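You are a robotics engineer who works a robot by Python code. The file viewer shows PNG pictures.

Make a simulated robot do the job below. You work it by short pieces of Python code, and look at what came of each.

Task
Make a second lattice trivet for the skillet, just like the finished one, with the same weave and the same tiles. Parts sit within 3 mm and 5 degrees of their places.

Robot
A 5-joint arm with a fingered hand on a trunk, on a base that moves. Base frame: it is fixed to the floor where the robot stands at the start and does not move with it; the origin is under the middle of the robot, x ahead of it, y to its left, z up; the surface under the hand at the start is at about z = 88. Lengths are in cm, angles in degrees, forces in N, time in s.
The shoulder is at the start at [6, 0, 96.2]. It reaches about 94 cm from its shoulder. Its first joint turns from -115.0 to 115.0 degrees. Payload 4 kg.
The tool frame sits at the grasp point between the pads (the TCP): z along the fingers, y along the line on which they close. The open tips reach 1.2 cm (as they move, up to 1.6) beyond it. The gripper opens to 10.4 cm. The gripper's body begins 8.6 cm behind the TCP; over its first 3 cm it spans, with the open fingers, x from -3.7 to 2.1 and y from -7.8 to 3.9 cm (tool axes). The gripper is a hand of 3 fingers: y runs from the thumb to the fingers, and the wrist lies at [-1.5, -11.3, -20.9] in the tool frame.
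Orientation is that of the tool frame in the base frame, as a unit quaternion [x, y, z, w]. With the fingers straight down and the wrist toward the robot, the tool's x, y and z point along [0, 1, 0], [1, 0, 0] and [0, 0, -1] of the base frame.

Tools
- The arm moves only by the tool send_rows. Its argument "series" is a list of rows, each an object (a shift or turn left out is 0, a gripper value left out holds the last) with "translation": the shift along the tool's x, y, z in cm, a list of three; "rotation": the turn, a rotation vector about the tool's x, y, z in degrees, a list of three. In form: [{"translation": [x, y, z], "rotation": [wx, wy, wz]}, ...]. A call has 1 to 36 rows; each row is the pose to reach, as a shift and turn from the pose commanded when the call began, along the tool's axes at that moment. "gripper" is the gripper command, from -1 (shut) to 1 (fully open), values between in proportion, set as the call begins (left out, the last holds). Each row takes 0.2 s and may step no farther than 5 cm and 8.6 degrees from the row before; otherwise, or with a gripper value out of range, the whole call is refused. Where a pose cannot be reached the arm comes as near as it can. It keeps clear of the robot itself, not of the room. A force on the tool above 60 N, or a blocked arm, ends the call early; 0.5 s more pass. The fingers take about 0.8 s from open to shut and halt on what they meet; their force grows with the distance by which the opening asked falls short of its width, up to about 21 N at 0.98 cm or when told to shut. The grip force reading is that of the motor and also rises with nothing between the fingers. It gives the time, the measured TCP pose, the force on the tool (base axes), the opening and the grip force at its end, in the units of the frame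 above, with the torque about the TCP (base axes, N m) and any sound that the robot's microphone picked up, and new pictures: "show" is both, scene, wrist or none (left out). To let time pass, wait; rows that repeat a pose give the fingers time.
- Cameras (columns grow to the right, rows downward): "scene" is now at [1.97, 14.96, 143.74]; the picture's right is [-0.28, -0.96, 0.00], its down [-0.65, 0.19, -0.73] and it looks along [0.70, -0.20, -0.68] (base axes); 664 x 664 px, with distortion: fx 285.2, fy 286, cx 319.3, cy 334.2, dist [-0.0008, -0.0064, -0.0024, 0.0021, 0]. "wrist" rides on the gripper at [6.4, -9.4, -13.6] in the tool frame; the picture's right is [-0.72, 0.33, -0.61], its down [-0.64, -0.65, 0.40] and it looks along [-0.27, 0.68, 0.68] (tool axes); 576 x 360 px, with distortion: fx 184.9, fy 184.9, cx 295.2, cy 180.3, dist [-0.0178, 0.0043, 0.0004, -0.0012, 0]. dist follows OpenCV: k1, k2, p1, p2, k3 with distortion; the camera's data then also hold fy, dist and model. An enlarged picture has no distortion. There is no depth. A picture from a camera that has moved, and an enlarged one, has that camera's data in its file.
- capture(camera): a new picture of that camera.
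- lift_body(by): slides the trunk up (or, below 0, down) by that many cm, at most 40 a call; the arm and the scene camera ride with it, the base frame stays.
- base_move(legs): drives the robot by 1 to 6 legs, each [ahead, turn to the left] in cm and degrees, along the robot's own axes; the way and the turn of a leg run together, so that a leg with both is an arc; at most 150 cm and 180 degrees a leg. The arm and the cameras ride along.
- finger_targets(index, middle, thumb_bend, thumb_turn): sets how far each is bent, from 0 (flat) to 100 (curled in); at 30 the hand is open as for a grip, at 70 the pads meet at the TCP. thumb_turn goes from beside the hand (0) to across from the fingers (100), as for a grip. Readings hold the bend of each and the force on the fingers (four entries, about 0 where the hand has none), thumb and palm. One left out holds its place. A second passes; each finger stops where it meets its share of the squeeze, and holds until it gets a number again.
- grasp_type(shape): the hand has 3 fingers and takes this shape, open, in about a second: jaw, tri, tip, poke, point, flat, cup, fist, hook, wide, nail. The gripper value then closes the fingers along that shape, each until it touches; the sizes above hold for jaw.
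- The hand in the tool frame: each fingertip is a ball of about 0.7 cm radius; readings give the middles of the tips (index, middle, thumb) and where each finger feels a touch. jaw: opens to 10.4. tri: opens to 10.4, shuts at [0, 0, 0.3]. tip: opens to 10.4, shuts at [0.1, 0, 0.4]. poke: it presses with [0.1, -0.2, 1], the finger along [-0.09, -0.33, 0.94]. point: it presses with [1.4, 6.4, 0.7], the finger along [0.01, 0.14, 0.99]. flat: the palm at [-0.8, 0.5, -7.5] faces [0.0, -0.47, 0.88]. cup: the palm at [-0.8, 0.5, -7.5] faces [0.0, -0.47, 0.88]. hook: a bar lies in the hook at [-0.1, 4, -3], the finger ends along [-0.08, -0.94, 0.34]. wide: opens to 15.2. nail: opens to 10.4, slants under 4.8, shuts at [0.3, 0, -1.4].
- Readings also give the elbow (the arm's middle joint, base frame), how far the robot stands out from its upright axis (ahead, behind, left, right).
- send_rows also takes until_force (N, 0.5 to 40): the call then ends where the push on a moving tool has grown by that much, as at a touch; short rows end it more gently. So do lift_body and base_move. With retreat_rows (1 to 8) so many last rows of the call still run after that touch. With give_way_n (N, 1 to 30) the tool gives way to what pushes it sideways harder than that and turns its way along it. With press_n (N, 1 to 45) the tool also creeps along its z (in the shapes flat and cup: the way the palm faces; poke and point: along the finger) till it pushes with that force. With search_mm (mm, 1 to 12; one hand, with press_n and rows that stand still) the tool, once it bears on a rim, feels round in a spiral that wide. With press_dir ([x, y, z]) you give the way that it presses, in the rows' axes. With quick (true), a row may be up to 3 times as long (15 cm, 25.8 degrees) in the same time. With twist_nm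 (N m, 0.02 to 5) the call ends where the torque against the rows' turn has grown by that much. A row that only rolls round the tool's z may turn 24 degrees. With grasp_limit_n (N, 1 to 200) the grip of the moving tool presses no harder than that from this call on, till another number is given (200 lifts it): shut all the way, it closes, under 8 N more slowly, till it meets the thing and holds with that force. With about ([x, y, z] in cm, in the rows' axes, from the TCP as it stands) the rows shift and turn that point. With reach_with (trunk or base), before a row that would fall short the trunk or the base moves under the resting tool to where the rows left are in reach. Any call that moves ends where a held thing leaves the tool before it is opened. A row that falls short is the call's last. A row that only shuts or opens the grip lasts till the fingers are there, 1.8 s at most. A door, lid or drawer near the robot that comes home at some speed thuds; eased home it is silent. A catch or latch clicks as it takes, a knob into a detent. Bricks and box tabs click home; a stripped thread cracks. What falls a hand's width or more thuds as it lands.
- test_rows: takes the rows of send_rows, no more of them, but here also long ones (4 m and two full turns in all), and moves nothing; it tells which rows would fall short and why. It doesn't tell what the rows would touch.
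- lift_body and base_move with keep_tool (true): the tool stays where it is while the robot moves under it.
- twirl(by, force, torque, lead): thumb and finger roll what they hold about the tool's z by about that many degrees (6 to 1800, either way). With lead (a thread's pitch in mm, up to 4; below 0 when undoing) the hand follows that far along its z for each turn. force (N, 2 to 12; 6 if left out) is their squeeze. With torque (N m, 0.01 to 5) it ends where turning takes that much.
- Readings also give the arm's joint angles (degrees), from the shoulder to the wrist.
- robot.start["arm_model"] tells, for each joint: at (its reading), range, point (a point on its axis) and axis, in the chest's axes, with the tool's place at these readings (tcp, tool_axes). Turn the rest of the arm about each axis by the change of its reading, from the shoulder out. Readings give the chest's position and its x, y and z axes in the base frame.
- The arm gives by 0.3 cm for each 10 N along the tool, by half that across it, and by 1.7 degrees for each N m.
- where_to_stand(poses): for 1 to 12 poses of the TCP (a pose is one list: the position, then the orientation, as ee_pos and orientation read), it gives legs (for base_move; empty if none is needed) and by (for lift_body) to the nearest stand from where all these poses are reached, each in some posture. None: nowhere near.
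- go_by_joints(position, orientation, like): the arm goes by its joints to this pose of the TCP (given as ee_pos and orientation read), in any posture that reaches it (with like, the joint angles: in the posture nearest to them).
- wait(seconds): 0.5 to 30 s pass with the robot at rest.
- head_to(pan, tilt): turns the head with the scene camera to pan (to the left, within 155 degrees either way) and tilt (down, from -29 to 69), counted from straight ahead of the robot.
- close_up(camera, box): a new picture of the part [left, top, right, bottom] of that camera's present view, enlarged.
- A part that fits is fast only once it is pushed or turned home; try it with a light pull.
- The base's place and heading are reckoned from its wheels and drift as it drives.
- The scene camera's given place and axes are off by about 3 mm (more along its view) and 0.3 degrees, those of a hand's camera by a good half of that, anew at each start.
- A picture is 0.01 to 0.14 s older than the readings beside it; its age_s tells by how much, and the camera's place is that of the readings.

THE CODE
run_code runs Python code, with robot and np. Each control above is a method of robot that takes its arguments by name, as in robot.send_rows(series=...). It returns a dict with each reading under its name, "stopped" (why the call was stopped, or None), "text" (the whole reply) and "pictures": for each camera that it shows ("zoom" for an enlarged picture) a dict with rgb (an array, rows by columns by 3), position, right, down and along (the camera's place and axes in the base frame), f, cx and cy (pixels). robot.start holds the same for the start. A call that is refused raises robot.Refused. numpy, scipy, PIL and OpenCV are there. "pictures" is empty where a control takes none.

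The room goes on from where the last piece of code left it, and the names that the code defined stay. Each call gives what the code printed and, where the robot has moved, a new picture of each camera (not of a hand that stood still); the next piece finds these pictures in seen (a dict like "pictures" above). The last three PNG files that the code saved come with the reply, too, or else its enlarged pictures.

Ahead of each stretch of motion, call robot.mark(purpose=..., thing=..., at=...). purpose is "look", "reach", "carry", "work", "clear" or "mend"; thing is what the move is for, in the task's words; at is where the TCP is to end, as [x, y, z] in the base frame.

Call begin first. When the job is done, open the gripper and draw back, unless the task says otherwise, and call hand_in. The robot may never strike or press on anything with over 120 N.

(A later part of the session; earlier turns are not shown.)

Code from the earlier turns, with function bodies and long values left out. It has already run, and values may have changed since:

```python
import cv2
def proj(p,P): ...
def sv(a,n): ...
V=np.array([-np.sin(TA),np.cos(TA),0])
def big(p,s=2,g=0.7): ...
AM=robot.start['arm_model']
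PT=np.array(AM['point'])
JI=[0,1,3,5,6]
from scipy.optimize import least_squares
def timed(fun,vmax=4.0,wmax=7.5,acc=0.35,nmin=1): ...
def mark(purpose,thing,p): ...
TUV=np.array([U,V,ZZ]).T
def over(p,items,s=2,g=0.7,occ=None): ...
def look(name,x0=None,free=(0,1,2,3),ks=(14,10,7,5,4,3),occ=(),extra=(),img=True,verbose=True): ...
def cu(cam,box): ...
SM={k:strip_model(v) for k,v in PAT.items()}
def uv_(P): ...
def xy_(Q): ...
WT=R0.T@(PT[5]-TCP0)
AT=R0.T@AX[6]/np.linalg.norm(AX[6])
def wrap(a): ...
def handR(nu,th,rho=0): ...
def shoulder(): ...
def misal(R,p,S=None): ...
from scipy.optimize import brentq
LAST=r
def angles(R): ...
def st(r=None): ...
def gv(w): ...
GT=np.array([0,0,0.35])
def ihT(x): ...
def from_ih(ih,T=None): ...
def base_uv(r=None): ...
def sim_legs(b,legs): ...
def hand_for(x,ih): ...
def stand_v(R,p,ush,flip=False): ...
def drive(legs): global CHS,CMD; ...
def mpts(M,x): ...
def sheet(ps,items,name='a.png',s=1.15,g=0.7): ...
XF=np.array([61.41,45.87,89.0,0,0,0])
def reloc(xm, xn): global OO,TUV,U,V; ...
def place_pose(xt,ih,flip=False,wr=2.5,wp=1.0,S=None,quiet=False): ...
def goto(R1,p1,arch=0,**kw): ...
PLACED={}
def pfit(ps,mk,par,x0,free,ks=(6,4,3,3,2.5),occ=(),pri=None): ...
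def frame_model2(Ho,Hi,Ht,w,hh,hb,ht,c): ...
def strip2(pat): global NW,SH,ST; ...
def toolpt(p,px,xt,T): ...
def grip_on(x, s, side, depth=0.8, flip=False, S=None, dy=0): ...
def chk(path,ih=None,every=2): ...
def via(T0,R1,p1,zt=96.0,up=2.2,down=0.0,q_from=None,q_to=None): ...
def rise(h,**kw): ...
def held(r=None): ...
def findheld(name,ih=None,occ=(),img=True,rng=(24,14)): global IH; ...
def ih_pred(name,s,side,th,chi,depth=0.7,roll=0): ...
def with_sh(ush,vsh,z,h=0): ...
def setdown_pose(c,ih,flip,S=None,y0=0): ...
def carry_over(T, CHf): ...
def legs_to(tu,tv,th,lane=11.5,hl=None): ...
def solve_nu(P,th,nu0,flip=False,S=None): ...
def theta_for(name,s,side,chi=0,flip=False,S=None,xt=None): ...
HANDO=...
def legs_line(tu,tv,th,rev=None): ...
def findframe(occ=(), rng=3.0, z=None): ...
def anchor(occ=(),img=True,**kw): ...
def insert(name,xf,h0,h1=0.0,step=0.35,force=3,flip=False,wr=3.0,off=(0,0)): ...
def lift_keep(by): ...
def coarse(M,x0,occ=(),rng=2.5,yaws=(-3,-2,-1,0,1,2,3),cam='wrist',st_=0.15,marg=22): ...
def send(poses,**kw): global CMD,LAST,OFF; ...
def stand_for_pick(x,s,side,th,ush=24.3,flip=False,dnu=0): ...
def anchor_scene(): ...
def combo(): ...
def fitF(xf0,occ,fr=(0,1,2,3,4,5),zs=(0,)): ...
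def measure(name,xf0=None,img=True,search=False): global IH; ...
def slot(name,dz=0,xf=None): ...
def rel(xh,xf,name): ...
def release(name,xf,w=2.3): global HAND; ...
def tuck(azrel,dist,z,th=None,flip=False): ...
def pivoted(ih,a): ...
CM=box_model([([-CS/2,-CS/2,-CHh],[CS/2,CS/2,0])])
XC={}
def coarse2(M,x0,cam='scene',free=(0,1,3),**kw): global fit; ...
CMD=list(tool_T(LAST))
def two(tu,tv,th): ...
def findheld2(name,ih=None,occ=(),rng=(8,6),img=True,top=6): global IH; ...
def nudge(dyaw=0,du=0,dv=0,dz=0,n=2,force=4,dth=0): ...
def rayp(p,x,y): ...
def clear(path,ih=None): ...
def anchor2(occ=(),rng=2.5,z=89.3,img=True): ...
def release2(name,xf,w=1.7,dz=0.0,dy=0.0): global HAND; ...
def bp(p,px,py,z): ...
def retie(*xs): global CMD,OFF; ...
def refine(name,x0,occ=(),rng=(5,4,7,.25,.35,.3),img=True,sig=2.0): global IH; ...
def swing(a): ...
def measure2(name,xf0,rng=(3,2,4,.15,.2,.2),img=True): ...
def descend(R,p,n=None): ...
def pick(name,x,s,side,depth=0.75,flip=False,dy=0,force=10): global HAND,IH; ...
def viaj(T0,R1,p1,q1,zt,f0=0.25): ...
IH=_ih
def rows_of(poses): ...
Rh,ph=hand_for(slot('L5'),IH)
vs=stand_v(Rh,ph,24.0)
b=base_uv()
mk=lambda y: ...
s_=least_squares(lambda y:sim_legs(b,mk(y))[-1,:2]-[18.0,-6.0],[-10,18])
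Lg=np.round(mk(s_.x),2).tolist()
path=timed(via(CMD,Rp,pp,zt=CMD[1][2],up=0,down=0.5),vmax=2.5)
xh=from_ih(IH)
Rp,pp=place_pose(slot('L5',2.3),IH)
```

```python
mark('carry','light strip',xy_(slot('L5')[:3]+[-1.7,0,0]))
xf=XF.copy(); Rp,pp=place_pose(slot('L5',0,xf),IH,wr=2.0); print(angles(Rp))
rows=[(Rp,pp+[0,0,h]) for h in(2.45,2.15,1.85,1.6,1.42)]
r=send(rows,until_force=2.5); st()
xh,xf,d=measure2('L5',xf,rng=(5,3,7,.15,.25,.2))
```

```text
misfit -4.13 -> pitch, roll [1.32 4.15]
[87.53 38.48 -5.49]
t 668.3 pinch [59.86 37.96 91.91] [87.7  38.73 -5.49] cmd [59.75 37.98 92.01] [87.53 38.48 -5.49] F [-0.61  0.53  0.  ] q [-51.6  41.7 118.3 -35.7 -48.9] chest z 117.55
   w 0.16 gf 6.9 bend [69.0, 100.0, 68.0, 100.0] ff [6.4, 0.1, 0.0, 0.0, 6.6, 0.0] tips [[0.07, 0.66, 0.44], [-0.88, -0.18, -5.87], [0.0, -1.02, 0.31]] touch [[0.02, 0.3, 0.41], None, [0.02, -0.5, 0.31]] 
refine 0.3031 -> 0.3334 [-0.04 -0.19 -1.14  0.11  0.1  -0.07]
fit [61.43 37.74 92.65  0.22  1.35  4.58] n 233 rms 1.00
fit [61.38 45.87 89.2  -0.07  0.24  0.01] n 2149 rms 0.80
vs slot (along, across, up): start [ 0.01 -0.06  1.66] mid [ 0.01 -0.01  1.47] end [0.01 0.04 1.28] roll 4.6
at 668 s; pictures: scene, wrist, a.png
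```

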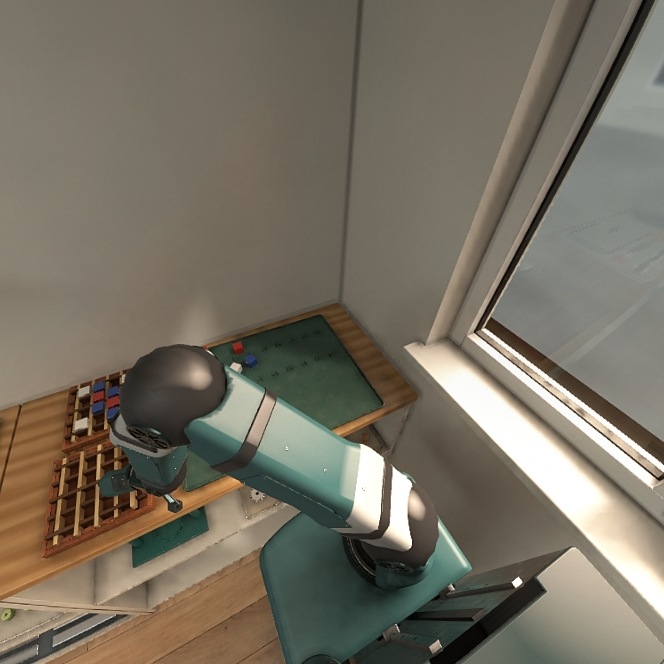

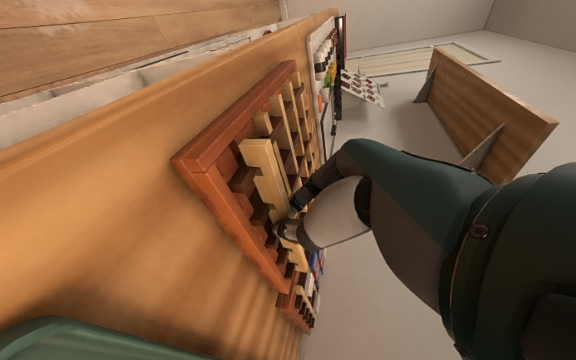

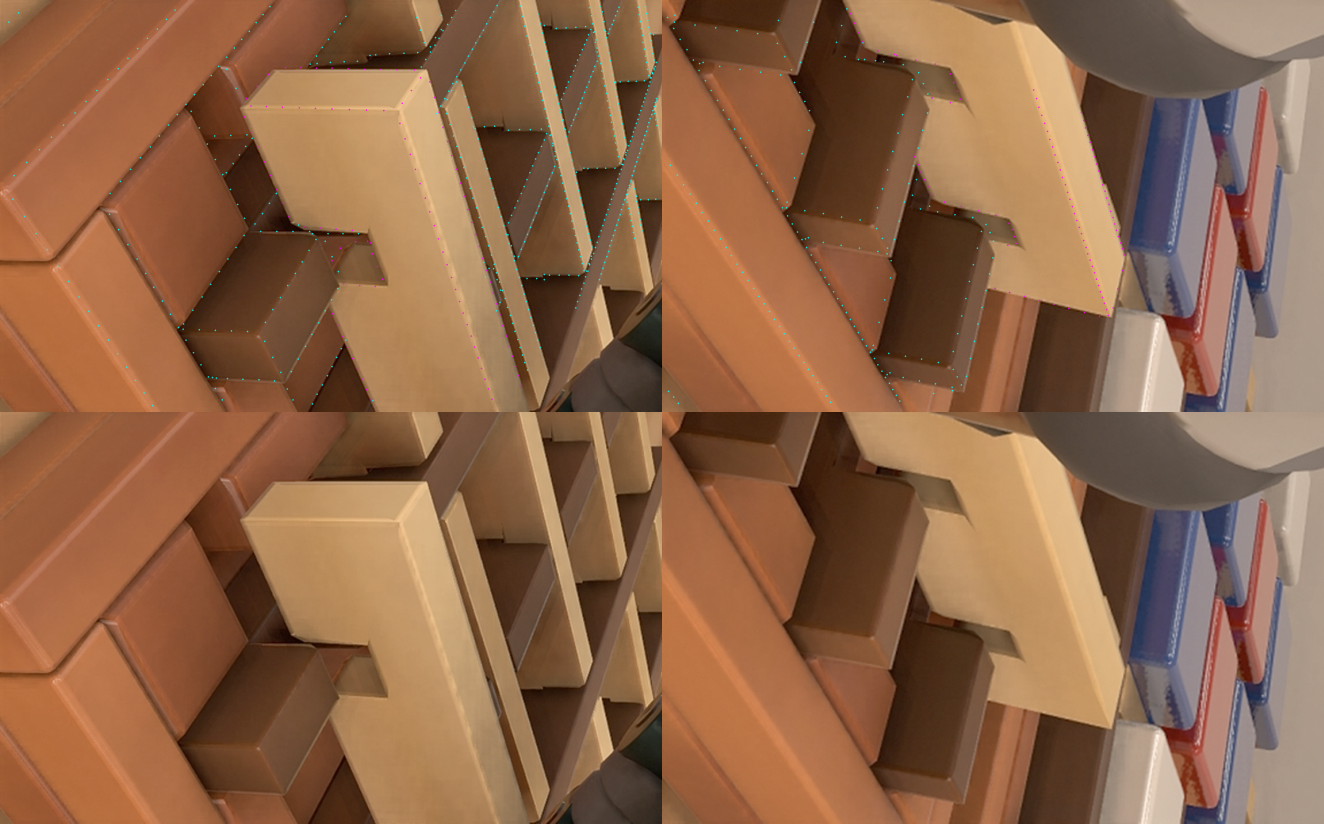

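```python
import time
mark('carry','light strip',CMD[1]-[0,0,0.9])
R_,p_=CMD
r=send([(R_,p_-[0,0,d]) for d in(0.15,0.32,0.5,0.7,0.9)],until_force=3); st()
xh,xf,d=measure2('L5',xf)
```

```text
STOPPED stopped in row 5: the force on the tool changed by as much as was asked; the commanded pos
t 670.2 pinch [59.75 38.   91.09] [87.7  38.73 -5.49] cmd [59.75 37.98 91.19] [87.53 38.48 -5.49] F [0.66 0.23 0.5 ] q [-51.7  43.  117.9 -36.6 -48.9] chest z 117.55
   w 0.17 gf 7.4 bend [68.0, 100.0, 68.0, 100.0] ff [6.9, 0.0, 0.1, 0.1, 8.0, 0.1] tips [[0.07, 0.66, 0.44], [-0.88, -0.18, -5.87], [0.0, -1.02, 0.31]] touch [[0.08, 0.43, 0.44], None, [-0.02, -0.55, 0.38]] 
refine 0.0810 -> 0.2376 [ 2.01 -2.   -0.59 -0.15  0.04  0.03]
fit [61.2  37.79 91.96  2.04 -0.79  3.68] n 165 rms 0.76
fit [61.45 45.85 89.2  -0.1   0.26 -0.01] n 2021 rms 0.80
vs slot (along, across, up): start [-0.22 -0.32  0.6 ] mid [-0.23  0.04  0.78] end [-0.24  0.41  0.96] roll 3.7
at 670 s; pictures: scene, wrist, a.png
```

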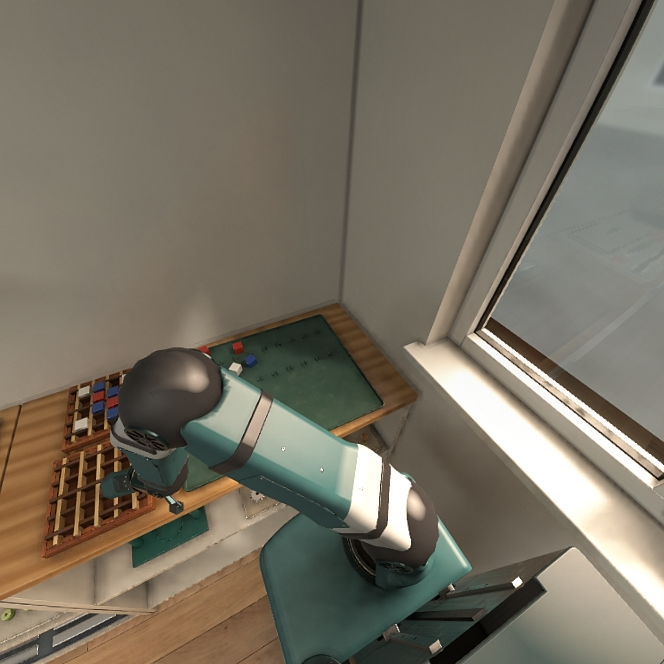

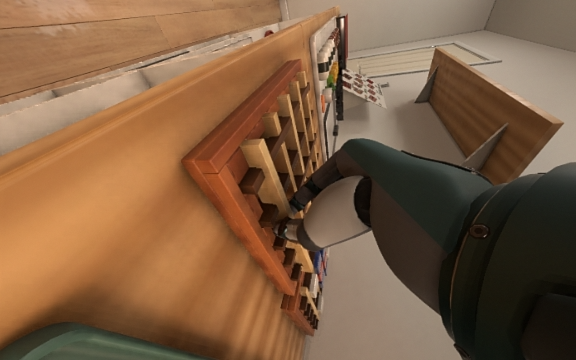

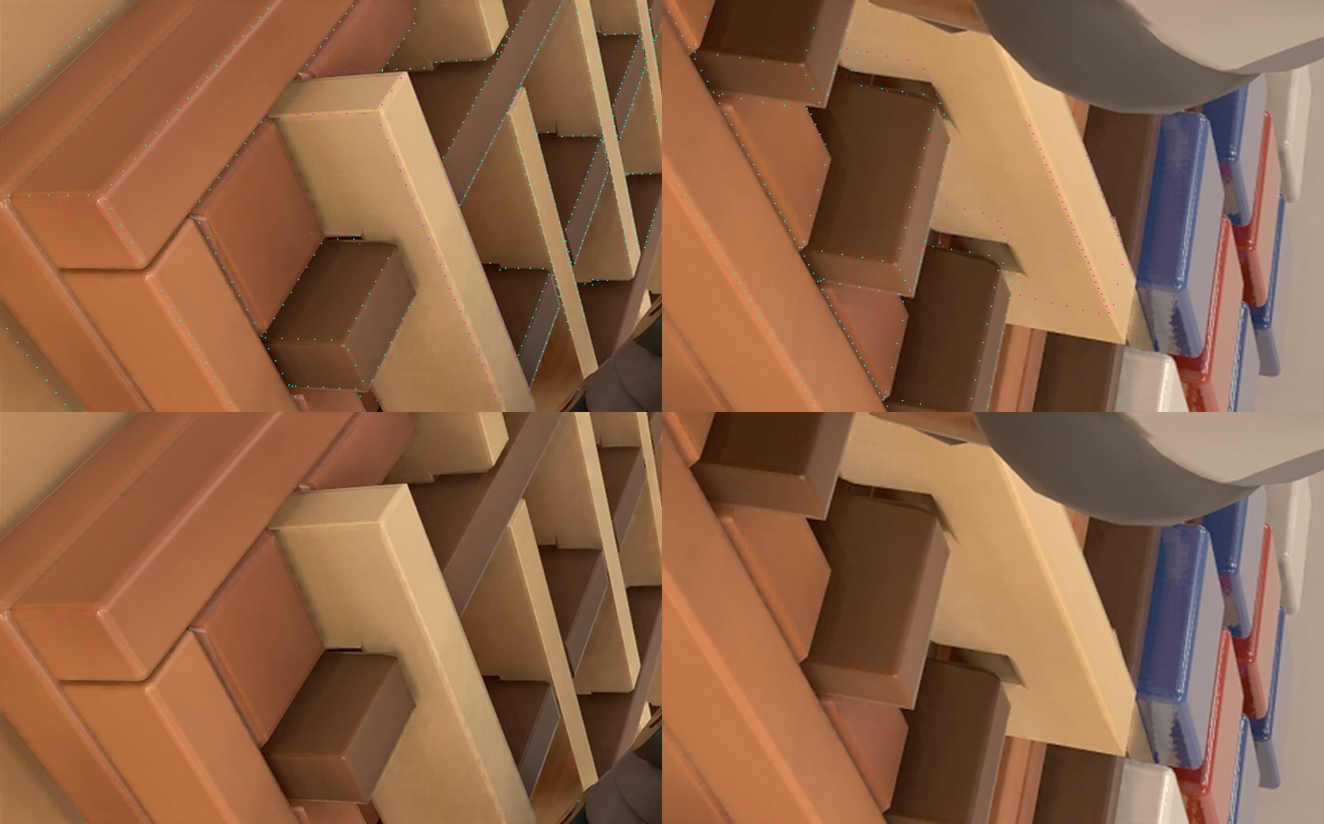

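```python
xh,xf,d=measure2('L5',xf,rng=(3,3,5,.3,.3,.25))
print(xh)
```

```text
refine 0.2284 -> 0.3008 [-1.66 -1.27 -1.55  0.29  0.1  -0.09]
fit [61.36 37.78 91.98  0.49 -1.77  3.33] n 169 rms 0.86
fit [61.45 45.84 89.19 -0.12  0.27 -0.01] n 2023 rms 0.79
vs slot (along, across, up): start [-0.03 -0.09  0.46] mid [-0.04  0.02  0.8 ] end [-0.05  0.12  1.15] roll 3.3
[61.36 37.78 91.98  0.49 -1.77  3.33]
at 670 s; pictures: a.png
```

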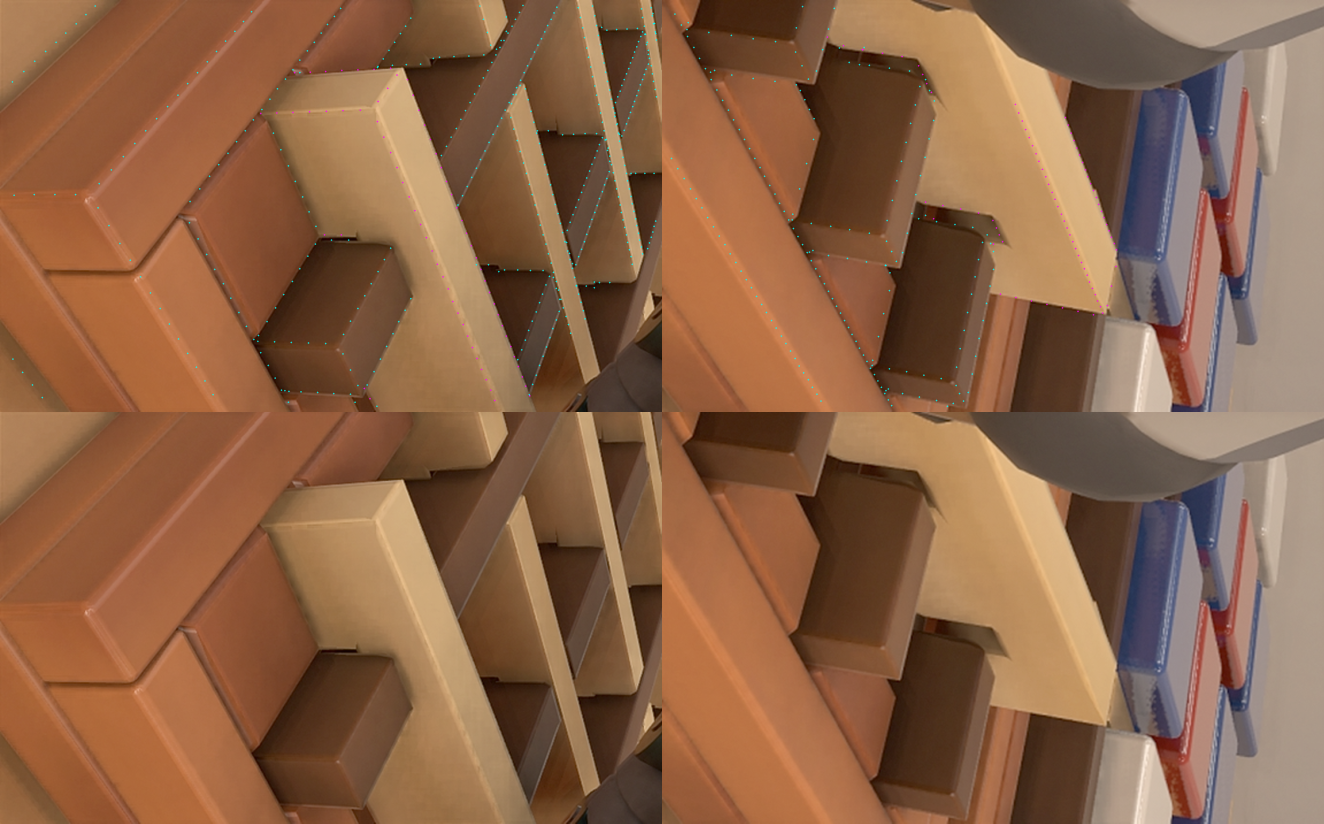

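```python
R_,p_=CMD
r=send([(R_,p_-0.1*V),(R_,p_-0.1*V-[0,0,0.05]),(R_,p_-0.1*V-[0,0,0.15])],until_force=3); st()
xh,xf,d=measure2('L5',xf,rng=(3,3,5,.3,.3,.35))
```

```text
t 671.1 pinch [59.8  37.96 91.22] [87.66 38.9  -5.41] cmd [59.75 37.88 91.04] [87.53 38.48 -5.49] F [0.47 2.28 1.5 ] q [-51.6  43.  118.  -36.9 -48.9] chest z 117.55
   w 0.27 gf 6.7 bend [68.0, 100.0, 68.0, 100.0] ff [8.0, 0.1, 0.1, 0.0, 10.9, 0.0] tips [[0.12, 0.8, 0.29], [-0.88, -0.18, -5.87], [0.02, -0.83, 0.35]] touch [[0.06, 0.42, 0.44], None, [0.03, -0.58, 0.61]] 
refine 0.1696 -> 0.3368 [-0.51  0.84 -3.12  0.02  0.1  -0.04]
fit [61.33 37.72 91.82  0.22 -0.76  1.84] n 153 rms 0.74
fit [61.45 45.83 89.07 -0.08  0.38 -0.01] n 2015 rms 0.82
vs slot (along, across, up): start [-0.09 -0.11  0.57] mid [-0.09 -0.06  0.77] end [-0.1  -0.01  0.96] roll 1.8
at 671 s; pictures: scene, wrist, a.png
```

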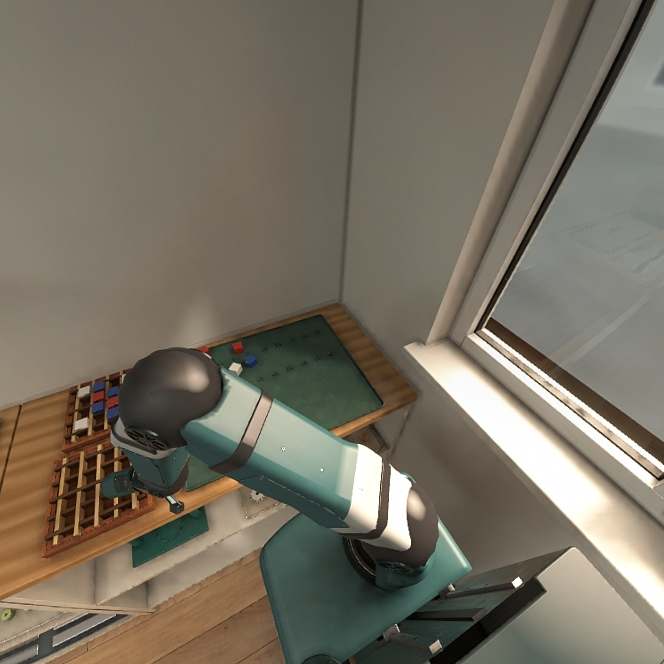

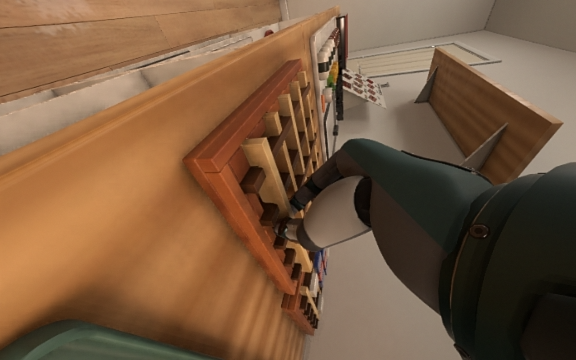

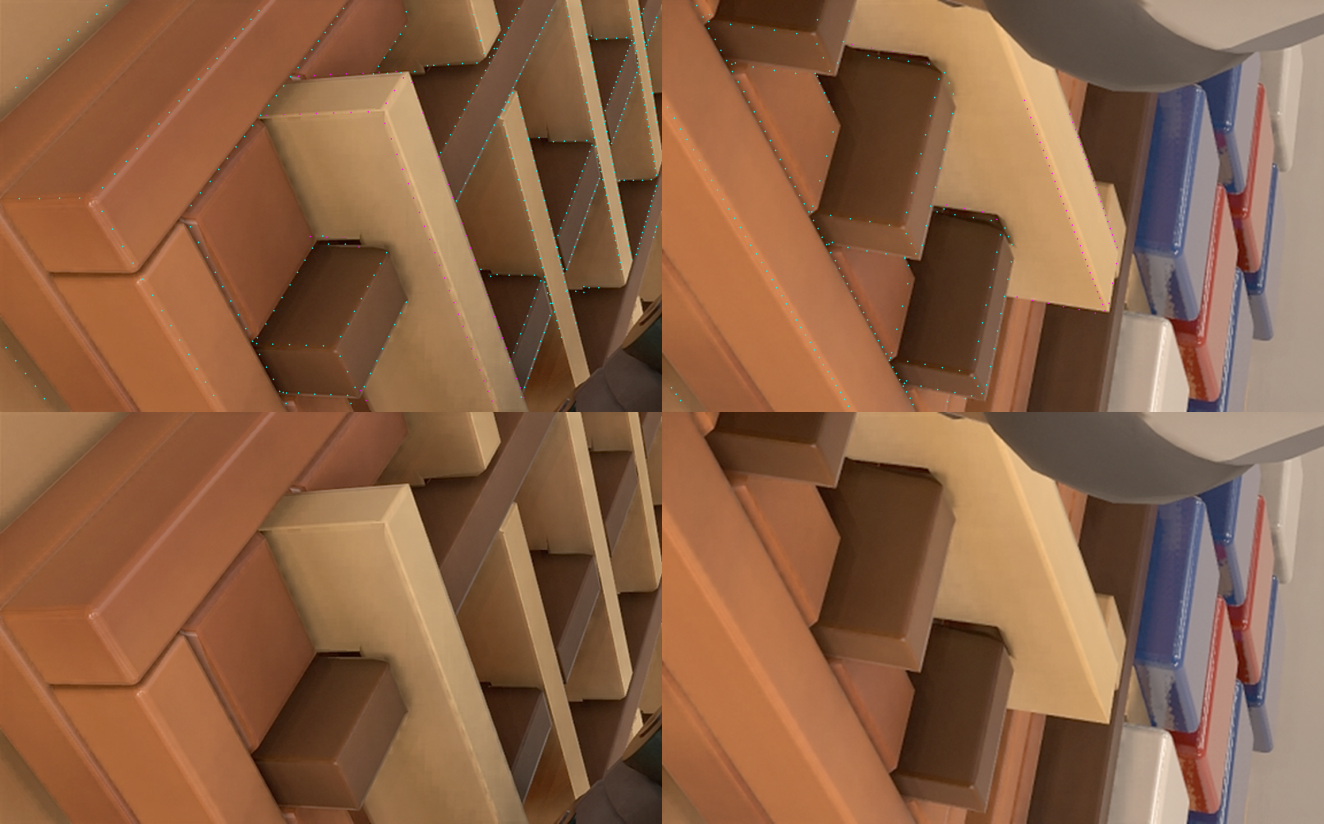

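```python
mark('clear','light strip',CMD[1]+[0,0,0.2])
Tn=(CMD[0],CMD[1]+[0,0,0.12]+0.06*V)
r=send([CMD,Tn,Tn],gripper=gv(1.6)); st(); HAND=HANDO
M=combo()
xd,pa,pb=look('L5',slot('L5',0,xf),free=(0,1,2,3,4,5),ks=(8,6,5,4,3,3),img=False,occ=[(M,xf)])
xf,pz=fitF(xf,[(SM['L5'],xd)]); d=rel(xd,xf,'L5')
sheet([pa,pb],[(M,xf),(SM['L5'],xd)])
```

```text
t 672.8 pinch [59.9  38.13 91.28] [87.76 38.8  -5.35] cmd [59.75 37.94 91.16] [87.53 38.48 -5.49] F [-1.07  3.33  5.1 ] q [-51.6  42.8 117.9 -36.5 -49. ] chest z 117.55
   w 1.76 gf 0.0 bend [63.0, 93.0, 63.0, 100.0] ff [0.0, 0.0, 0.0, 0.1, 6.2, 0.1] tips [[-0.01, 1.51, 0.42], [-0.9, -0.38, -4.71], [-0.13, -2.15, 0.37]] touch [None, None, [0.17, -2.49, 1.18]] 
fit [61.24 37.68 91.03  0.12  0.52  1.09] n 85 rms 0.61
fit [61.37 45.8  88.98 -0.08  0.4   0.05] n 1918 rms 0.81
vs slot (along, across, up): start [-0.13 -0.12  0.1 ] mid [-0.13 -0.09  0.08] end [-0.13 -0.05  0.06] roll 1.1
at 673 s; pictures: scene, wrist, a.png
```

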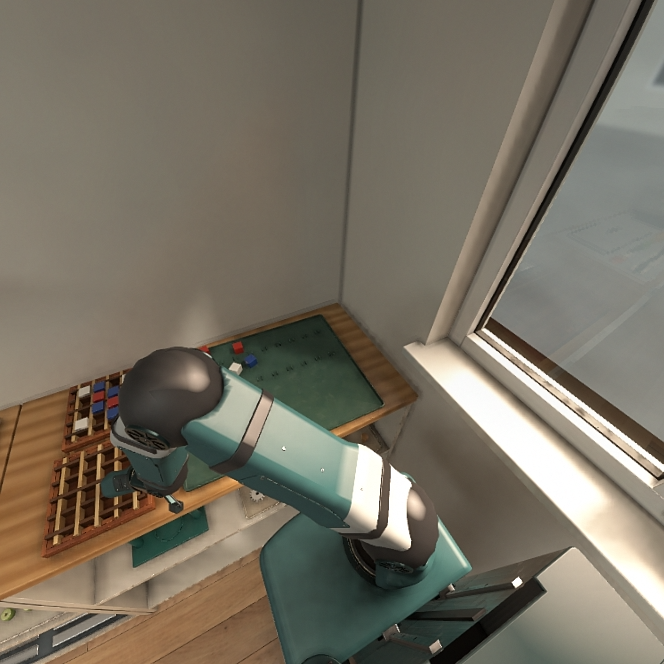

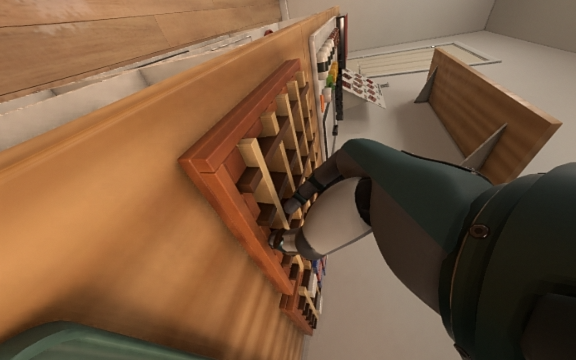

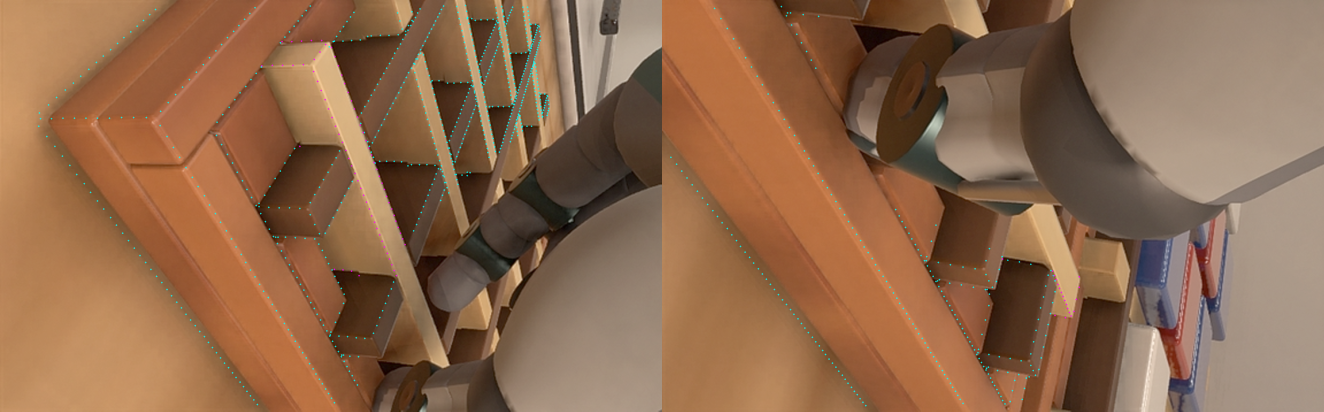

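```python
PLACED['L5']=1; reloc(xf,XF); XF[2]=89.15
print(LAST['text'][:1800])
print(AT,PT,AM['range'],JI, base_uv(), uv_(shoulder()))
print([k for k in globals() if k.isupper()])
```

```text
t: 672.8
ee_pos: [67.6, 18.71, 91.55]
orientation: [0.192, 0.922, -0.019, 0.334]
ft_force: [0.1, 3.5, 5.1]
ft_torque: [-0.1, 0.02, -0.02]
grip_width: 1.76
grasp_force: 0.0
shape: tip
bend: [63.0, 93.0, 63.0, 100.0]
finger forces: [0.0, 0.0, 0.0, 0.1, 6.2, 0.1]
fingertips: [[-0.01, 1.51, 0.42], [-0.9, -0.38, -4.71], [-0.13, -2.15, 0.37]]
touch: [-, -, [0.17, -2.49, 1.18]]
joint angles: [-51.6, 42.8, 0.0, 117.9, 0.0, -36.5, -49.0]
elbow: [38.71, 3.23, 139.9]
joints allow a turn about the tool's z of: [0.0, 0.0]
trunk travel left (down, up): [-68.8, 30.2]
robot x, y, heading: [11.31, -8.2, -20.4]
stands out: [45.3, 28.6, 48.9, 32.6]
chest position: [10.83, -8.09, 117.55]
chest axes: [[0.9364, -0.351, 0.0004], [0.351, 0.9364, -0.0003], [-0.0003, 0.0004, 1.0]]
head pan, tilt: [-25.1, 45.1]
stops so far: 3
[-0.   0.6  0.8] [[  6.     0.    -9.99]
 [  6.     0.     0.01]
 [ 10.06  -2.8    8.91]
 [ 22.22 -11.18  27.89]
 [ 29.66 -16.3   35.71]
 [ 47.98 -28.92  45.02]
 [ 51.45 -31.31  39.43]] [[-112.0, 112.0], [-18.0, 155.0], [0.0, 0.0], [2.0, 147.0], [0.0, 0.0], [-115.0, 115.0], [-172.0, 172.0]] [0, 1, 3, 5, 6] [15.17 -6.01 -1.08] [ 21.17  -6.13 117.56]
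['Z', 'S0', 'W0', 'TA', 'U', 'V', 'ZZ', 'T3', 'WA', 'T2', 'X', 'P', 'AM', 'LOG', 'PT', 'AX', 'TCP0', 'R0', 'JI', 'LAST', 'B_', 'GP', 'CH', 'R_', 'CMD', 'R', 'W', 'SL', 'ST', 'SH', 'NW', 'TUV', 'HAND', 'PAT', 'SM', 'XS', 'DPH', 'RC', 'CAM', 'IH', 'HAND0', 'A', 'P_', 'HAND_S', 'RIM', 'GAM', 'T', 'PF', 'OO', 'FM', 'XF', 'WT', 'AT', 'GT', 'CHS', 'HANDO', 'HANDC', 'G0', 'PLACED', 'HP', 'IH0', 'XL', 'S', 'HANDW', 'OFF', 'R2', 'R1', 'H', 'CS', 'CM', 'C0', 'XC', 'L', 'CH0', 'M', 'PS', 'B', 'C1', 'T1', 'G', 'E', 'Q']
at 673 s; pictures: none, as the robot has not moved
```

```python
CELLS={'W':[(6,6),(6,-6),(-6,6),(-6,-6)],'B':[(6,2),(2,-2),(-2,2),(-6,-2)],'R':[(2,2),(-2,-2)]}
def cellp(c): return np.array([XF[0]+c[0],XF[1]+c[1]])
def uvR(nu,th,rho=0): return TUV.T@handR(nu,th,rho)
def mis_uv(Q,P,S):
    w=P+(Q@(WT-GT))[:2]-S; a=Q@AT
    return wrap(np.degrees(np.arctan2(a[1],a[0])-np.arctan2(w[1],w[0]))),np.linalg.norm(w),np.degrees(np.arctan2(w[1],w[0]))
def th_for(P,nu,S,rho=0):
    f=lambda t: mis_uv(uvR(nu,t,rho),P,S)[0]
    if f(-55)*f(55)>0 or abs(f(0))>80: return None
    return brentq(f,-55,55)
def options(n,Sa,Sb,rho=0):
    out=[]; x=XC[n]
    for k in(-1,0,1,2):
        nu=x[3]+90*k; th=th_for(x[:2],nu,Sa,rho)
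        if th is None: continue
        _,da,aza=mis_uv(uvR(nu,th,rho),x[:2],Sa)
        for c in CELLS[n[0]]:
            for nb in(-90,0,90):
                m,db,azb=mis_uv(uvR(nb,th,rho),cellp(c),Sb)
                if abs(m)<25: out.append((round(m,1),c,round(nu,1),nb,round(th,1),round(da,1),round(db,1),round(aza),round(azb)))
    return sorted(out,key=lambda o:abs(o[0]))
S_=uv_(shoulder())[:2]
for n in XC:
    print(n)
    for o in options(n,S_,S_)[:5]: print('   ',[float(a) if not isinstance(a,tuple) else a for a in o])
```

```text
W1
    [11.3, (-6, 6), 43.4, 90.0, 16.8, 63.2, 55.2, 22.0, 58.0]
    [19.4, (-6, -6), 43.4, 90.0, 16.8, 63.2, 45.5, 22.0, 50.0]
    [20.7, (6, 6), 43.4, 90.0, 16.8, 63.2, 62.5, 22.0, 48.0]
W2
    [-3.7, (-6, 6), 45.7, 90.0, 28.4, 47.6, 53.1, 13.0, 61.0]
    [4.0, (-6, -6), 45.7, 90.0, 28.4, 47.6, 43.0, 13.0, 54.0]
    [6.5, (6, 6), 45.7, 90.0, 28.4, 47.6, 59.8, 13.0, 51.0]
    [14.9, (6, -6), 45.7, 90.0, 28.4, 47.6, 51.0, 13.0, 43.0]
W3
    [-1.9, (6, -6), 84.1, 90.0, 47.3, 21.4, 46.9, 40.0, 48.0]
    [-6.7, (6, -6), -5.9, 0.0, -34.0, 22.7, 47.9, 31.0, 43.0]
    [-10.2, (6, 6), 84.1, 90.0, 47.3, 21.4, 56.4, 40.0, 56.0]
    [-14.8, (-6, -6), 84.1, 90.0, 47.3, 21.4, 39.8, 40.0, 60.0]
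    [-15.5, (6, 6), -5.9, 0.0, -34.0, 22.7, 56.8, 31.0, 52.0]
W4
    [-24.1, (6, -6), -6.0, 0.0, -18.7, 19.5, 51.4, 17.0, 47.0]
R1
R2
B1
    [-15.7, (6, 2), -4.9, 0.0, -31.0, 37.3, 54.4, 29.0, 50.0]
    [-16.3, (2, -2), -4.9, 0.0, -31.0, 37.3, 48.8, 29.0, 51.0]
    [-22.8, (-2, 2), -4.9, 0.0, -31.0, 37.3, 49.6, 29.0, 57.0]
    [-24.4, (-6, -2), -4.9, 0.0, -31.0, 37.3, 44.1, 29.0, 59.0]
B2
    [3.0, (-6, -2), 51.6, 90.0, 26.8, 29.0, 46.6, 21.0, 56.0]
    [4.2, (-2, 2), 51.6, 90.0, 26.8, 29.0, 52.1, 21.0, 55.0]
    [10.4, (2, -2), 51.6, 90.0, 26.8, 29.0, 51.5, 21.0, 49.0]
    [10.8, (6, 2), 51.6, 90.0, 26.8, 29.0, 57.1, 21.0, 48.0]
B3
    [-18.8, (6, 2), -25.9, 0.0, -28.0, 24.9, 55.1, 6.0, 51.0]
    [-19.4, (2, -2), -25.9, 0.0, -28.0, 24.9, 49.5, 6.0, 51.0]
B4
at 673 s; pictures: none, as the robot has not moved
```

```python
import itertools, functools
ST_=[S_]+[np.array([12.5,v]) for v in range(0,60,2)]; NS=len(ST_); SA=np.array(ST_)
DD=np.zeros((NS,NS))
for a in range(NS):
    for b in range(NS):
        if a==b: continue
        DD[a,b]=1e4 if b==0 else (25+ (30+SA[b,1] if a==0 else abs(SA[a,1]-SA[b,1])))
CT={}; INFO={}
for n,x in XC.items():
    for c in CELLS[n[0]]:
        for ax in(0,1): CT[n,c,ax]=np.full((NS,NS),1e4); INFO[n,c,ax]={}
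    for a in range(NS):
        for k in(-1,0,1,2):
            nu=x[3]+90*k; th=th_for(x[:2],nu,SA[a])
            if th is None or abs(th)>42: continue
            _,da,aza=mis_uv(uvR(nu,th),x[:2],SA[a])
            if da>67.5 or da<21 or (a>0 and aza<-18): continue
            for c in CELLS[n[0]]:
                for nb in(-90,0,90):
                    Q=uvR(nb,th); w=cellp(c)+(Q@(WT-GT))[:2]-SA; aa=Q@AT; az=np.degrees(np.arctan2(w[:,1],w[:,0])); m=wrap(np.degrees(np.arctan2(aa[1],aa[0]))-az); db=np.linalg.norm(w,axis=1)
                    cot=abs(aa[2])/np.hypot(aa[0],aa[1]); tilt=np.abs(m)/(cot+0.45)
                    cost=DD[a]+1.2*tilt**2+0.25*max(0,abs(th)-25)**1.5+np.where((tilt>6.5)|(db>66)|(db<24)|((az<-18)&(np.arange(NS)>0)),1e4,0)+(10 if da<26 else 0)
                    ax=int(nb!=0)
                    for b in np.where(cost<CT[n,c,ax][a])[0]:
                        CT[n,c,ax][a,b]=cost[b]; INFO[n,c,ax][a,b]=(round(nu,1),nb,round(th,1),round(m[b],1),round(da),round(db[b]),round(aza),round(az[b]))
names=list(XC); cells=[c for k in 'WBR' for c in CELLS[k]]
# min over the pick stand, from any present stand
CF={k:(DD[:,:,None]+v[None]).min(1) for k,v in CT.items()}
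def conflict(c,ax,cm):
    nb=[(c[0]+4*s*(1-ax),c[1]+4*s*ax) for s in(-1,1)]
    return any(cm>>cells.index(z)&1 for z in nb if z in cells)
import sys; sys.setrecursionlimit(10000)
@functools.lru_cache(None)
def togo(tm,cm):
    if tm==1023: return np.zeros(NS)
    best=np.full(NS,1e6)
    for i,n in enumerate(names):
        if tm>>i&1: continue
        for c in CELLS[n[0]]:
            j=cells.index(c)
            if cm>>j&1: continue
            Cm=np.minimum(CF[n,c,0]+15*conflict(c,0,cm),CF[n,c,1]+15*conflict(c,1,cm))
            best=np.minimum(best,(Cm+togo(tm|1<<i,cm|1<<j)[None]).min(1))
    return best
t0=time.time(); print(togo(0,0)[0],time.time()-t0)
def unroll(tm,cm,s):
    while tm!=1023:
        best=(1e9,)
        for i,n in enumerate(names):
            if tm>>i&1: continue
            for c in CELLS[n[0]]:
                j=cells.index(c)
                if cm>>j&1: continue
                for ax in(0,1):
                    Cm=DD[s][:,None]+CT[n,c,ax]+15*conflict(c,ax,cm)+togo(tm|1<<i,cm|1<<j)[None]; a,b=np.unravel_index(Cm.argmin(),Cm.shape)
                    if Cm[a,b]<best[0]-1e-9: best=(Cm[a,b],i,j,ax,a,b)
        _,i,j,ax,a,b=best; print(names[i],cells[j],'pick at',SA[a].round(0),'place at',SA[b].round(0),[float(z) for z in INFO[names[i],cells[j],ax][a,b]],'NB' if conflict(cells[j],ax,cm) else '')
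        tm|=1<<i; cm|=1<<j; s=b
unroll(0,0,0)
```

```text
576.5436231000269 12.698051452636719
R1 (2, 2) pick at [21. -6.] place at [12. 40.] [9.5, 0.0, -3.9, -2.0, 64.0, 40.0, 15.0, 7.0] 
B1 (-6, -2) pick at [12. 40.] place at [12. 52.] [-4.9, 0.0, 9.7, -1.9, 44.0, 32.0, -18.0, -11.0] 
B3 (2, -2) pick at [12.  8.] place at [12. 26.] [-25.9, 0.0, -12.0, -1.4, 36.0, 41.0, -11.0, 17.0] 
B4 (-2, 2) pick at [12. 26.] place at [12.  0.] [20.0, 90.0, 35.9, 6.4, 59.0, 51.0, -18.0, 46.0] 
W3 (6, -6) pick at [12.  0.] place at [12. 10.] [-5.9, 0.0, -20.3, -1.1, 30.0, 48.0, 19.0, 26.0] 
B2 (6, 2) pick at [12. 10.] place at [12. 10.] [-38.4, 0.0, -27.8, 0.4, 34.0, 51.0, -7.0, 31.0] NB
R2 (-2, -2) pick at [12. 10.] place at [12. 44.] [-3.8, 0.0, 1.4, -0.1, 67.0, 36.0, -6.0, -2.0] NB
W1 (6, 6) pick at [12. 44.] place at [12. 18.] [-46.6, 0.0, -24.4, 0.2, 67.0, 50.0, -18.0, 29.0] 
W2 (-6, 6) pick at [12. 18.] place at [12. 18.] [-44.3, 0.0, -28.4, -3.2, 54.0, 39.0, -12.0, 35.0] 
W4 (-6, -6) pick at [12. 18.] place at [12. 48.] [-6.0, 0.0, 8.3, 0.8, 30.0, 32.0, -17.0, -12.0]
at 673 s; pictures: none, as the robot has not moved
```

```python
p=cu('scene',[170,290,350,410]); sv(over(p,[(CM,XC[n]) for n in('R1','R2','B4','W2')],2,0.7),'a.png'); print(p['rgb'].shape); PZ=p
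a=np.ascontiguousarray(big(p,2,0.7))
for u_,z_,col in((97,87.8,(0,255,255)),(99,87.8,(255,0,255)),(101,87.8,(255,255,0))):
    for x_,y_ in (proj(p,xy_([[u_,v,z_] for v in np.arange(-40,30,1.)]))+.5)*2-.5: cv2.circle(a,(int(x_),int(y_)),1,col,-1)
sv(a,'b.png')
```

```text
(664, 664, 3)
at 673 s; pictures: a.png, b.png
```

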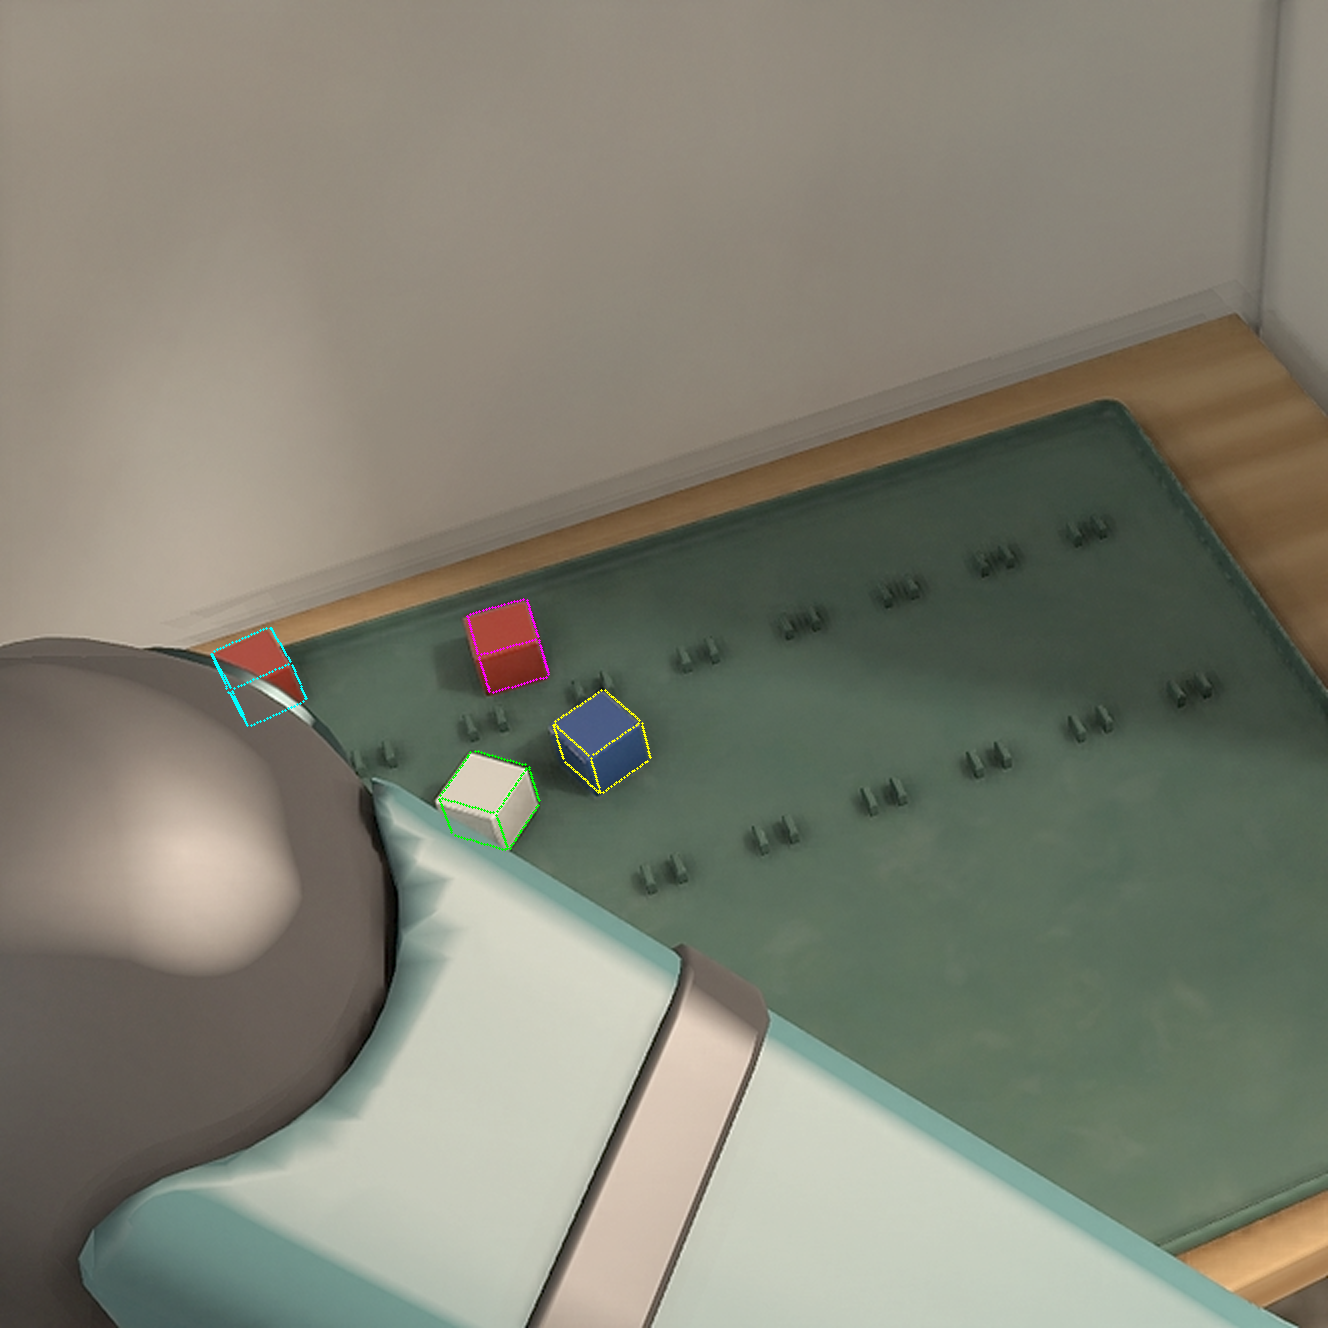

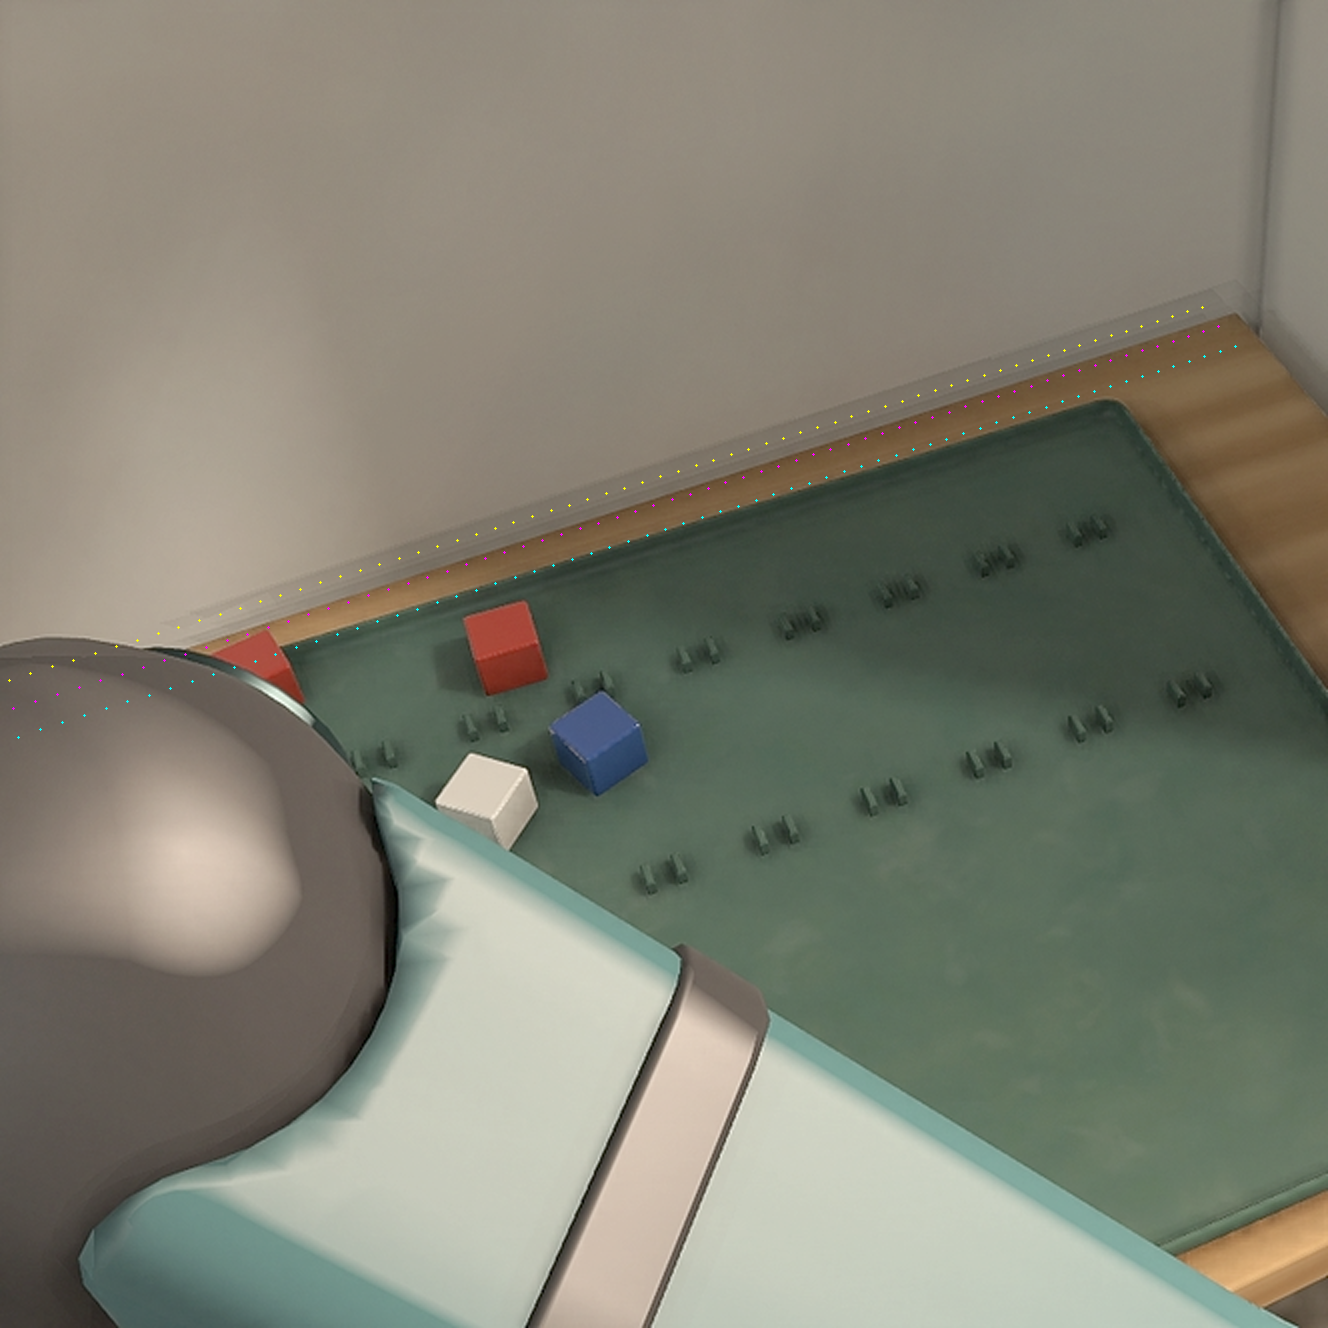

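```python
ZT=90.85; GC=np.array([0,-0.2,0.38])
def tgrip(x,nu,rho=0,depth=0.55,S=None,up=0):
    P=xy_([x[0],x[1],x[2]-depth+up]); f=lambda th: wrap(misal(handR(nu,th,rho),P-handR(nu,th,rho)@GC,S))
    th=brentq(f,-58,58); R=handR(nu,th,rho); return th,R,P-R@GC
def xc(n): x=XC[n].copy(); x[2]=ZT; return x
th,Rg,pg=tgrip(xc('R1'),XC['R1'][3],rho=-4,depth=0.65,up=3.0); print(th)
path=timed(via(CMD,Rg,pg,zt=96.5,up=2.2,down=0.0),vmax=4.5,wmax=8)
chk(path); print(clear(path).max(0)); print(robot.test_rows(series=rows_of(path))['text'][:400])
```

```text
-4.20550137356126
0 [59.6 38.  92.1] [88. 38. -5.] low 90.9(1) [-52.  42. 118. -36. -49.] e0.00 
2 [62.6 37.5 96.1] [82. 35. -7.] low 94.8(1) [-49.  37. 116. -27. -44.] e0.00 
4 [69.8 35.5 96.5] [68. 27. -8.] low 95.1(1) [-42.  40. 106. -17. -34.] e0.00 
6 [76.6 32.3 96.5] [54. 19. -9.] low 95.1(1) [-36.  44.  95.  -9. -24.] e0.00 
8 [83.  27.9 96.5] [40. 11. -9.] low 95.1(1) [-29.  48.  85.  -1. -15.] e0.00 
10 [88.7 22.4 96.5] [26.  3. -7.] low 95.1(1) [-23.  53.  75.   8.  -5.] e0.00 
12 [93.1 16.5 95.4] [13. -3. -5.] low 94.2(1) [-17.  58.  66.  14.   4.] e0.00 
14 [94.1 14.8 93.6] [10. -4. -4.] low 92.4(1) [-16.  61.  63.  14.   6.] e0.00 
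rows 15 worst ik 0.00
[95.18 98.56]
every row is in reach
fingertips at the last pose, as now bent (base frame): [[93.8, -15.0, 93.2], [91.3, -15.9, 98.1], [90.2, -14.5, 93.0]]
at 673 s; pictures: scene, wrist
```

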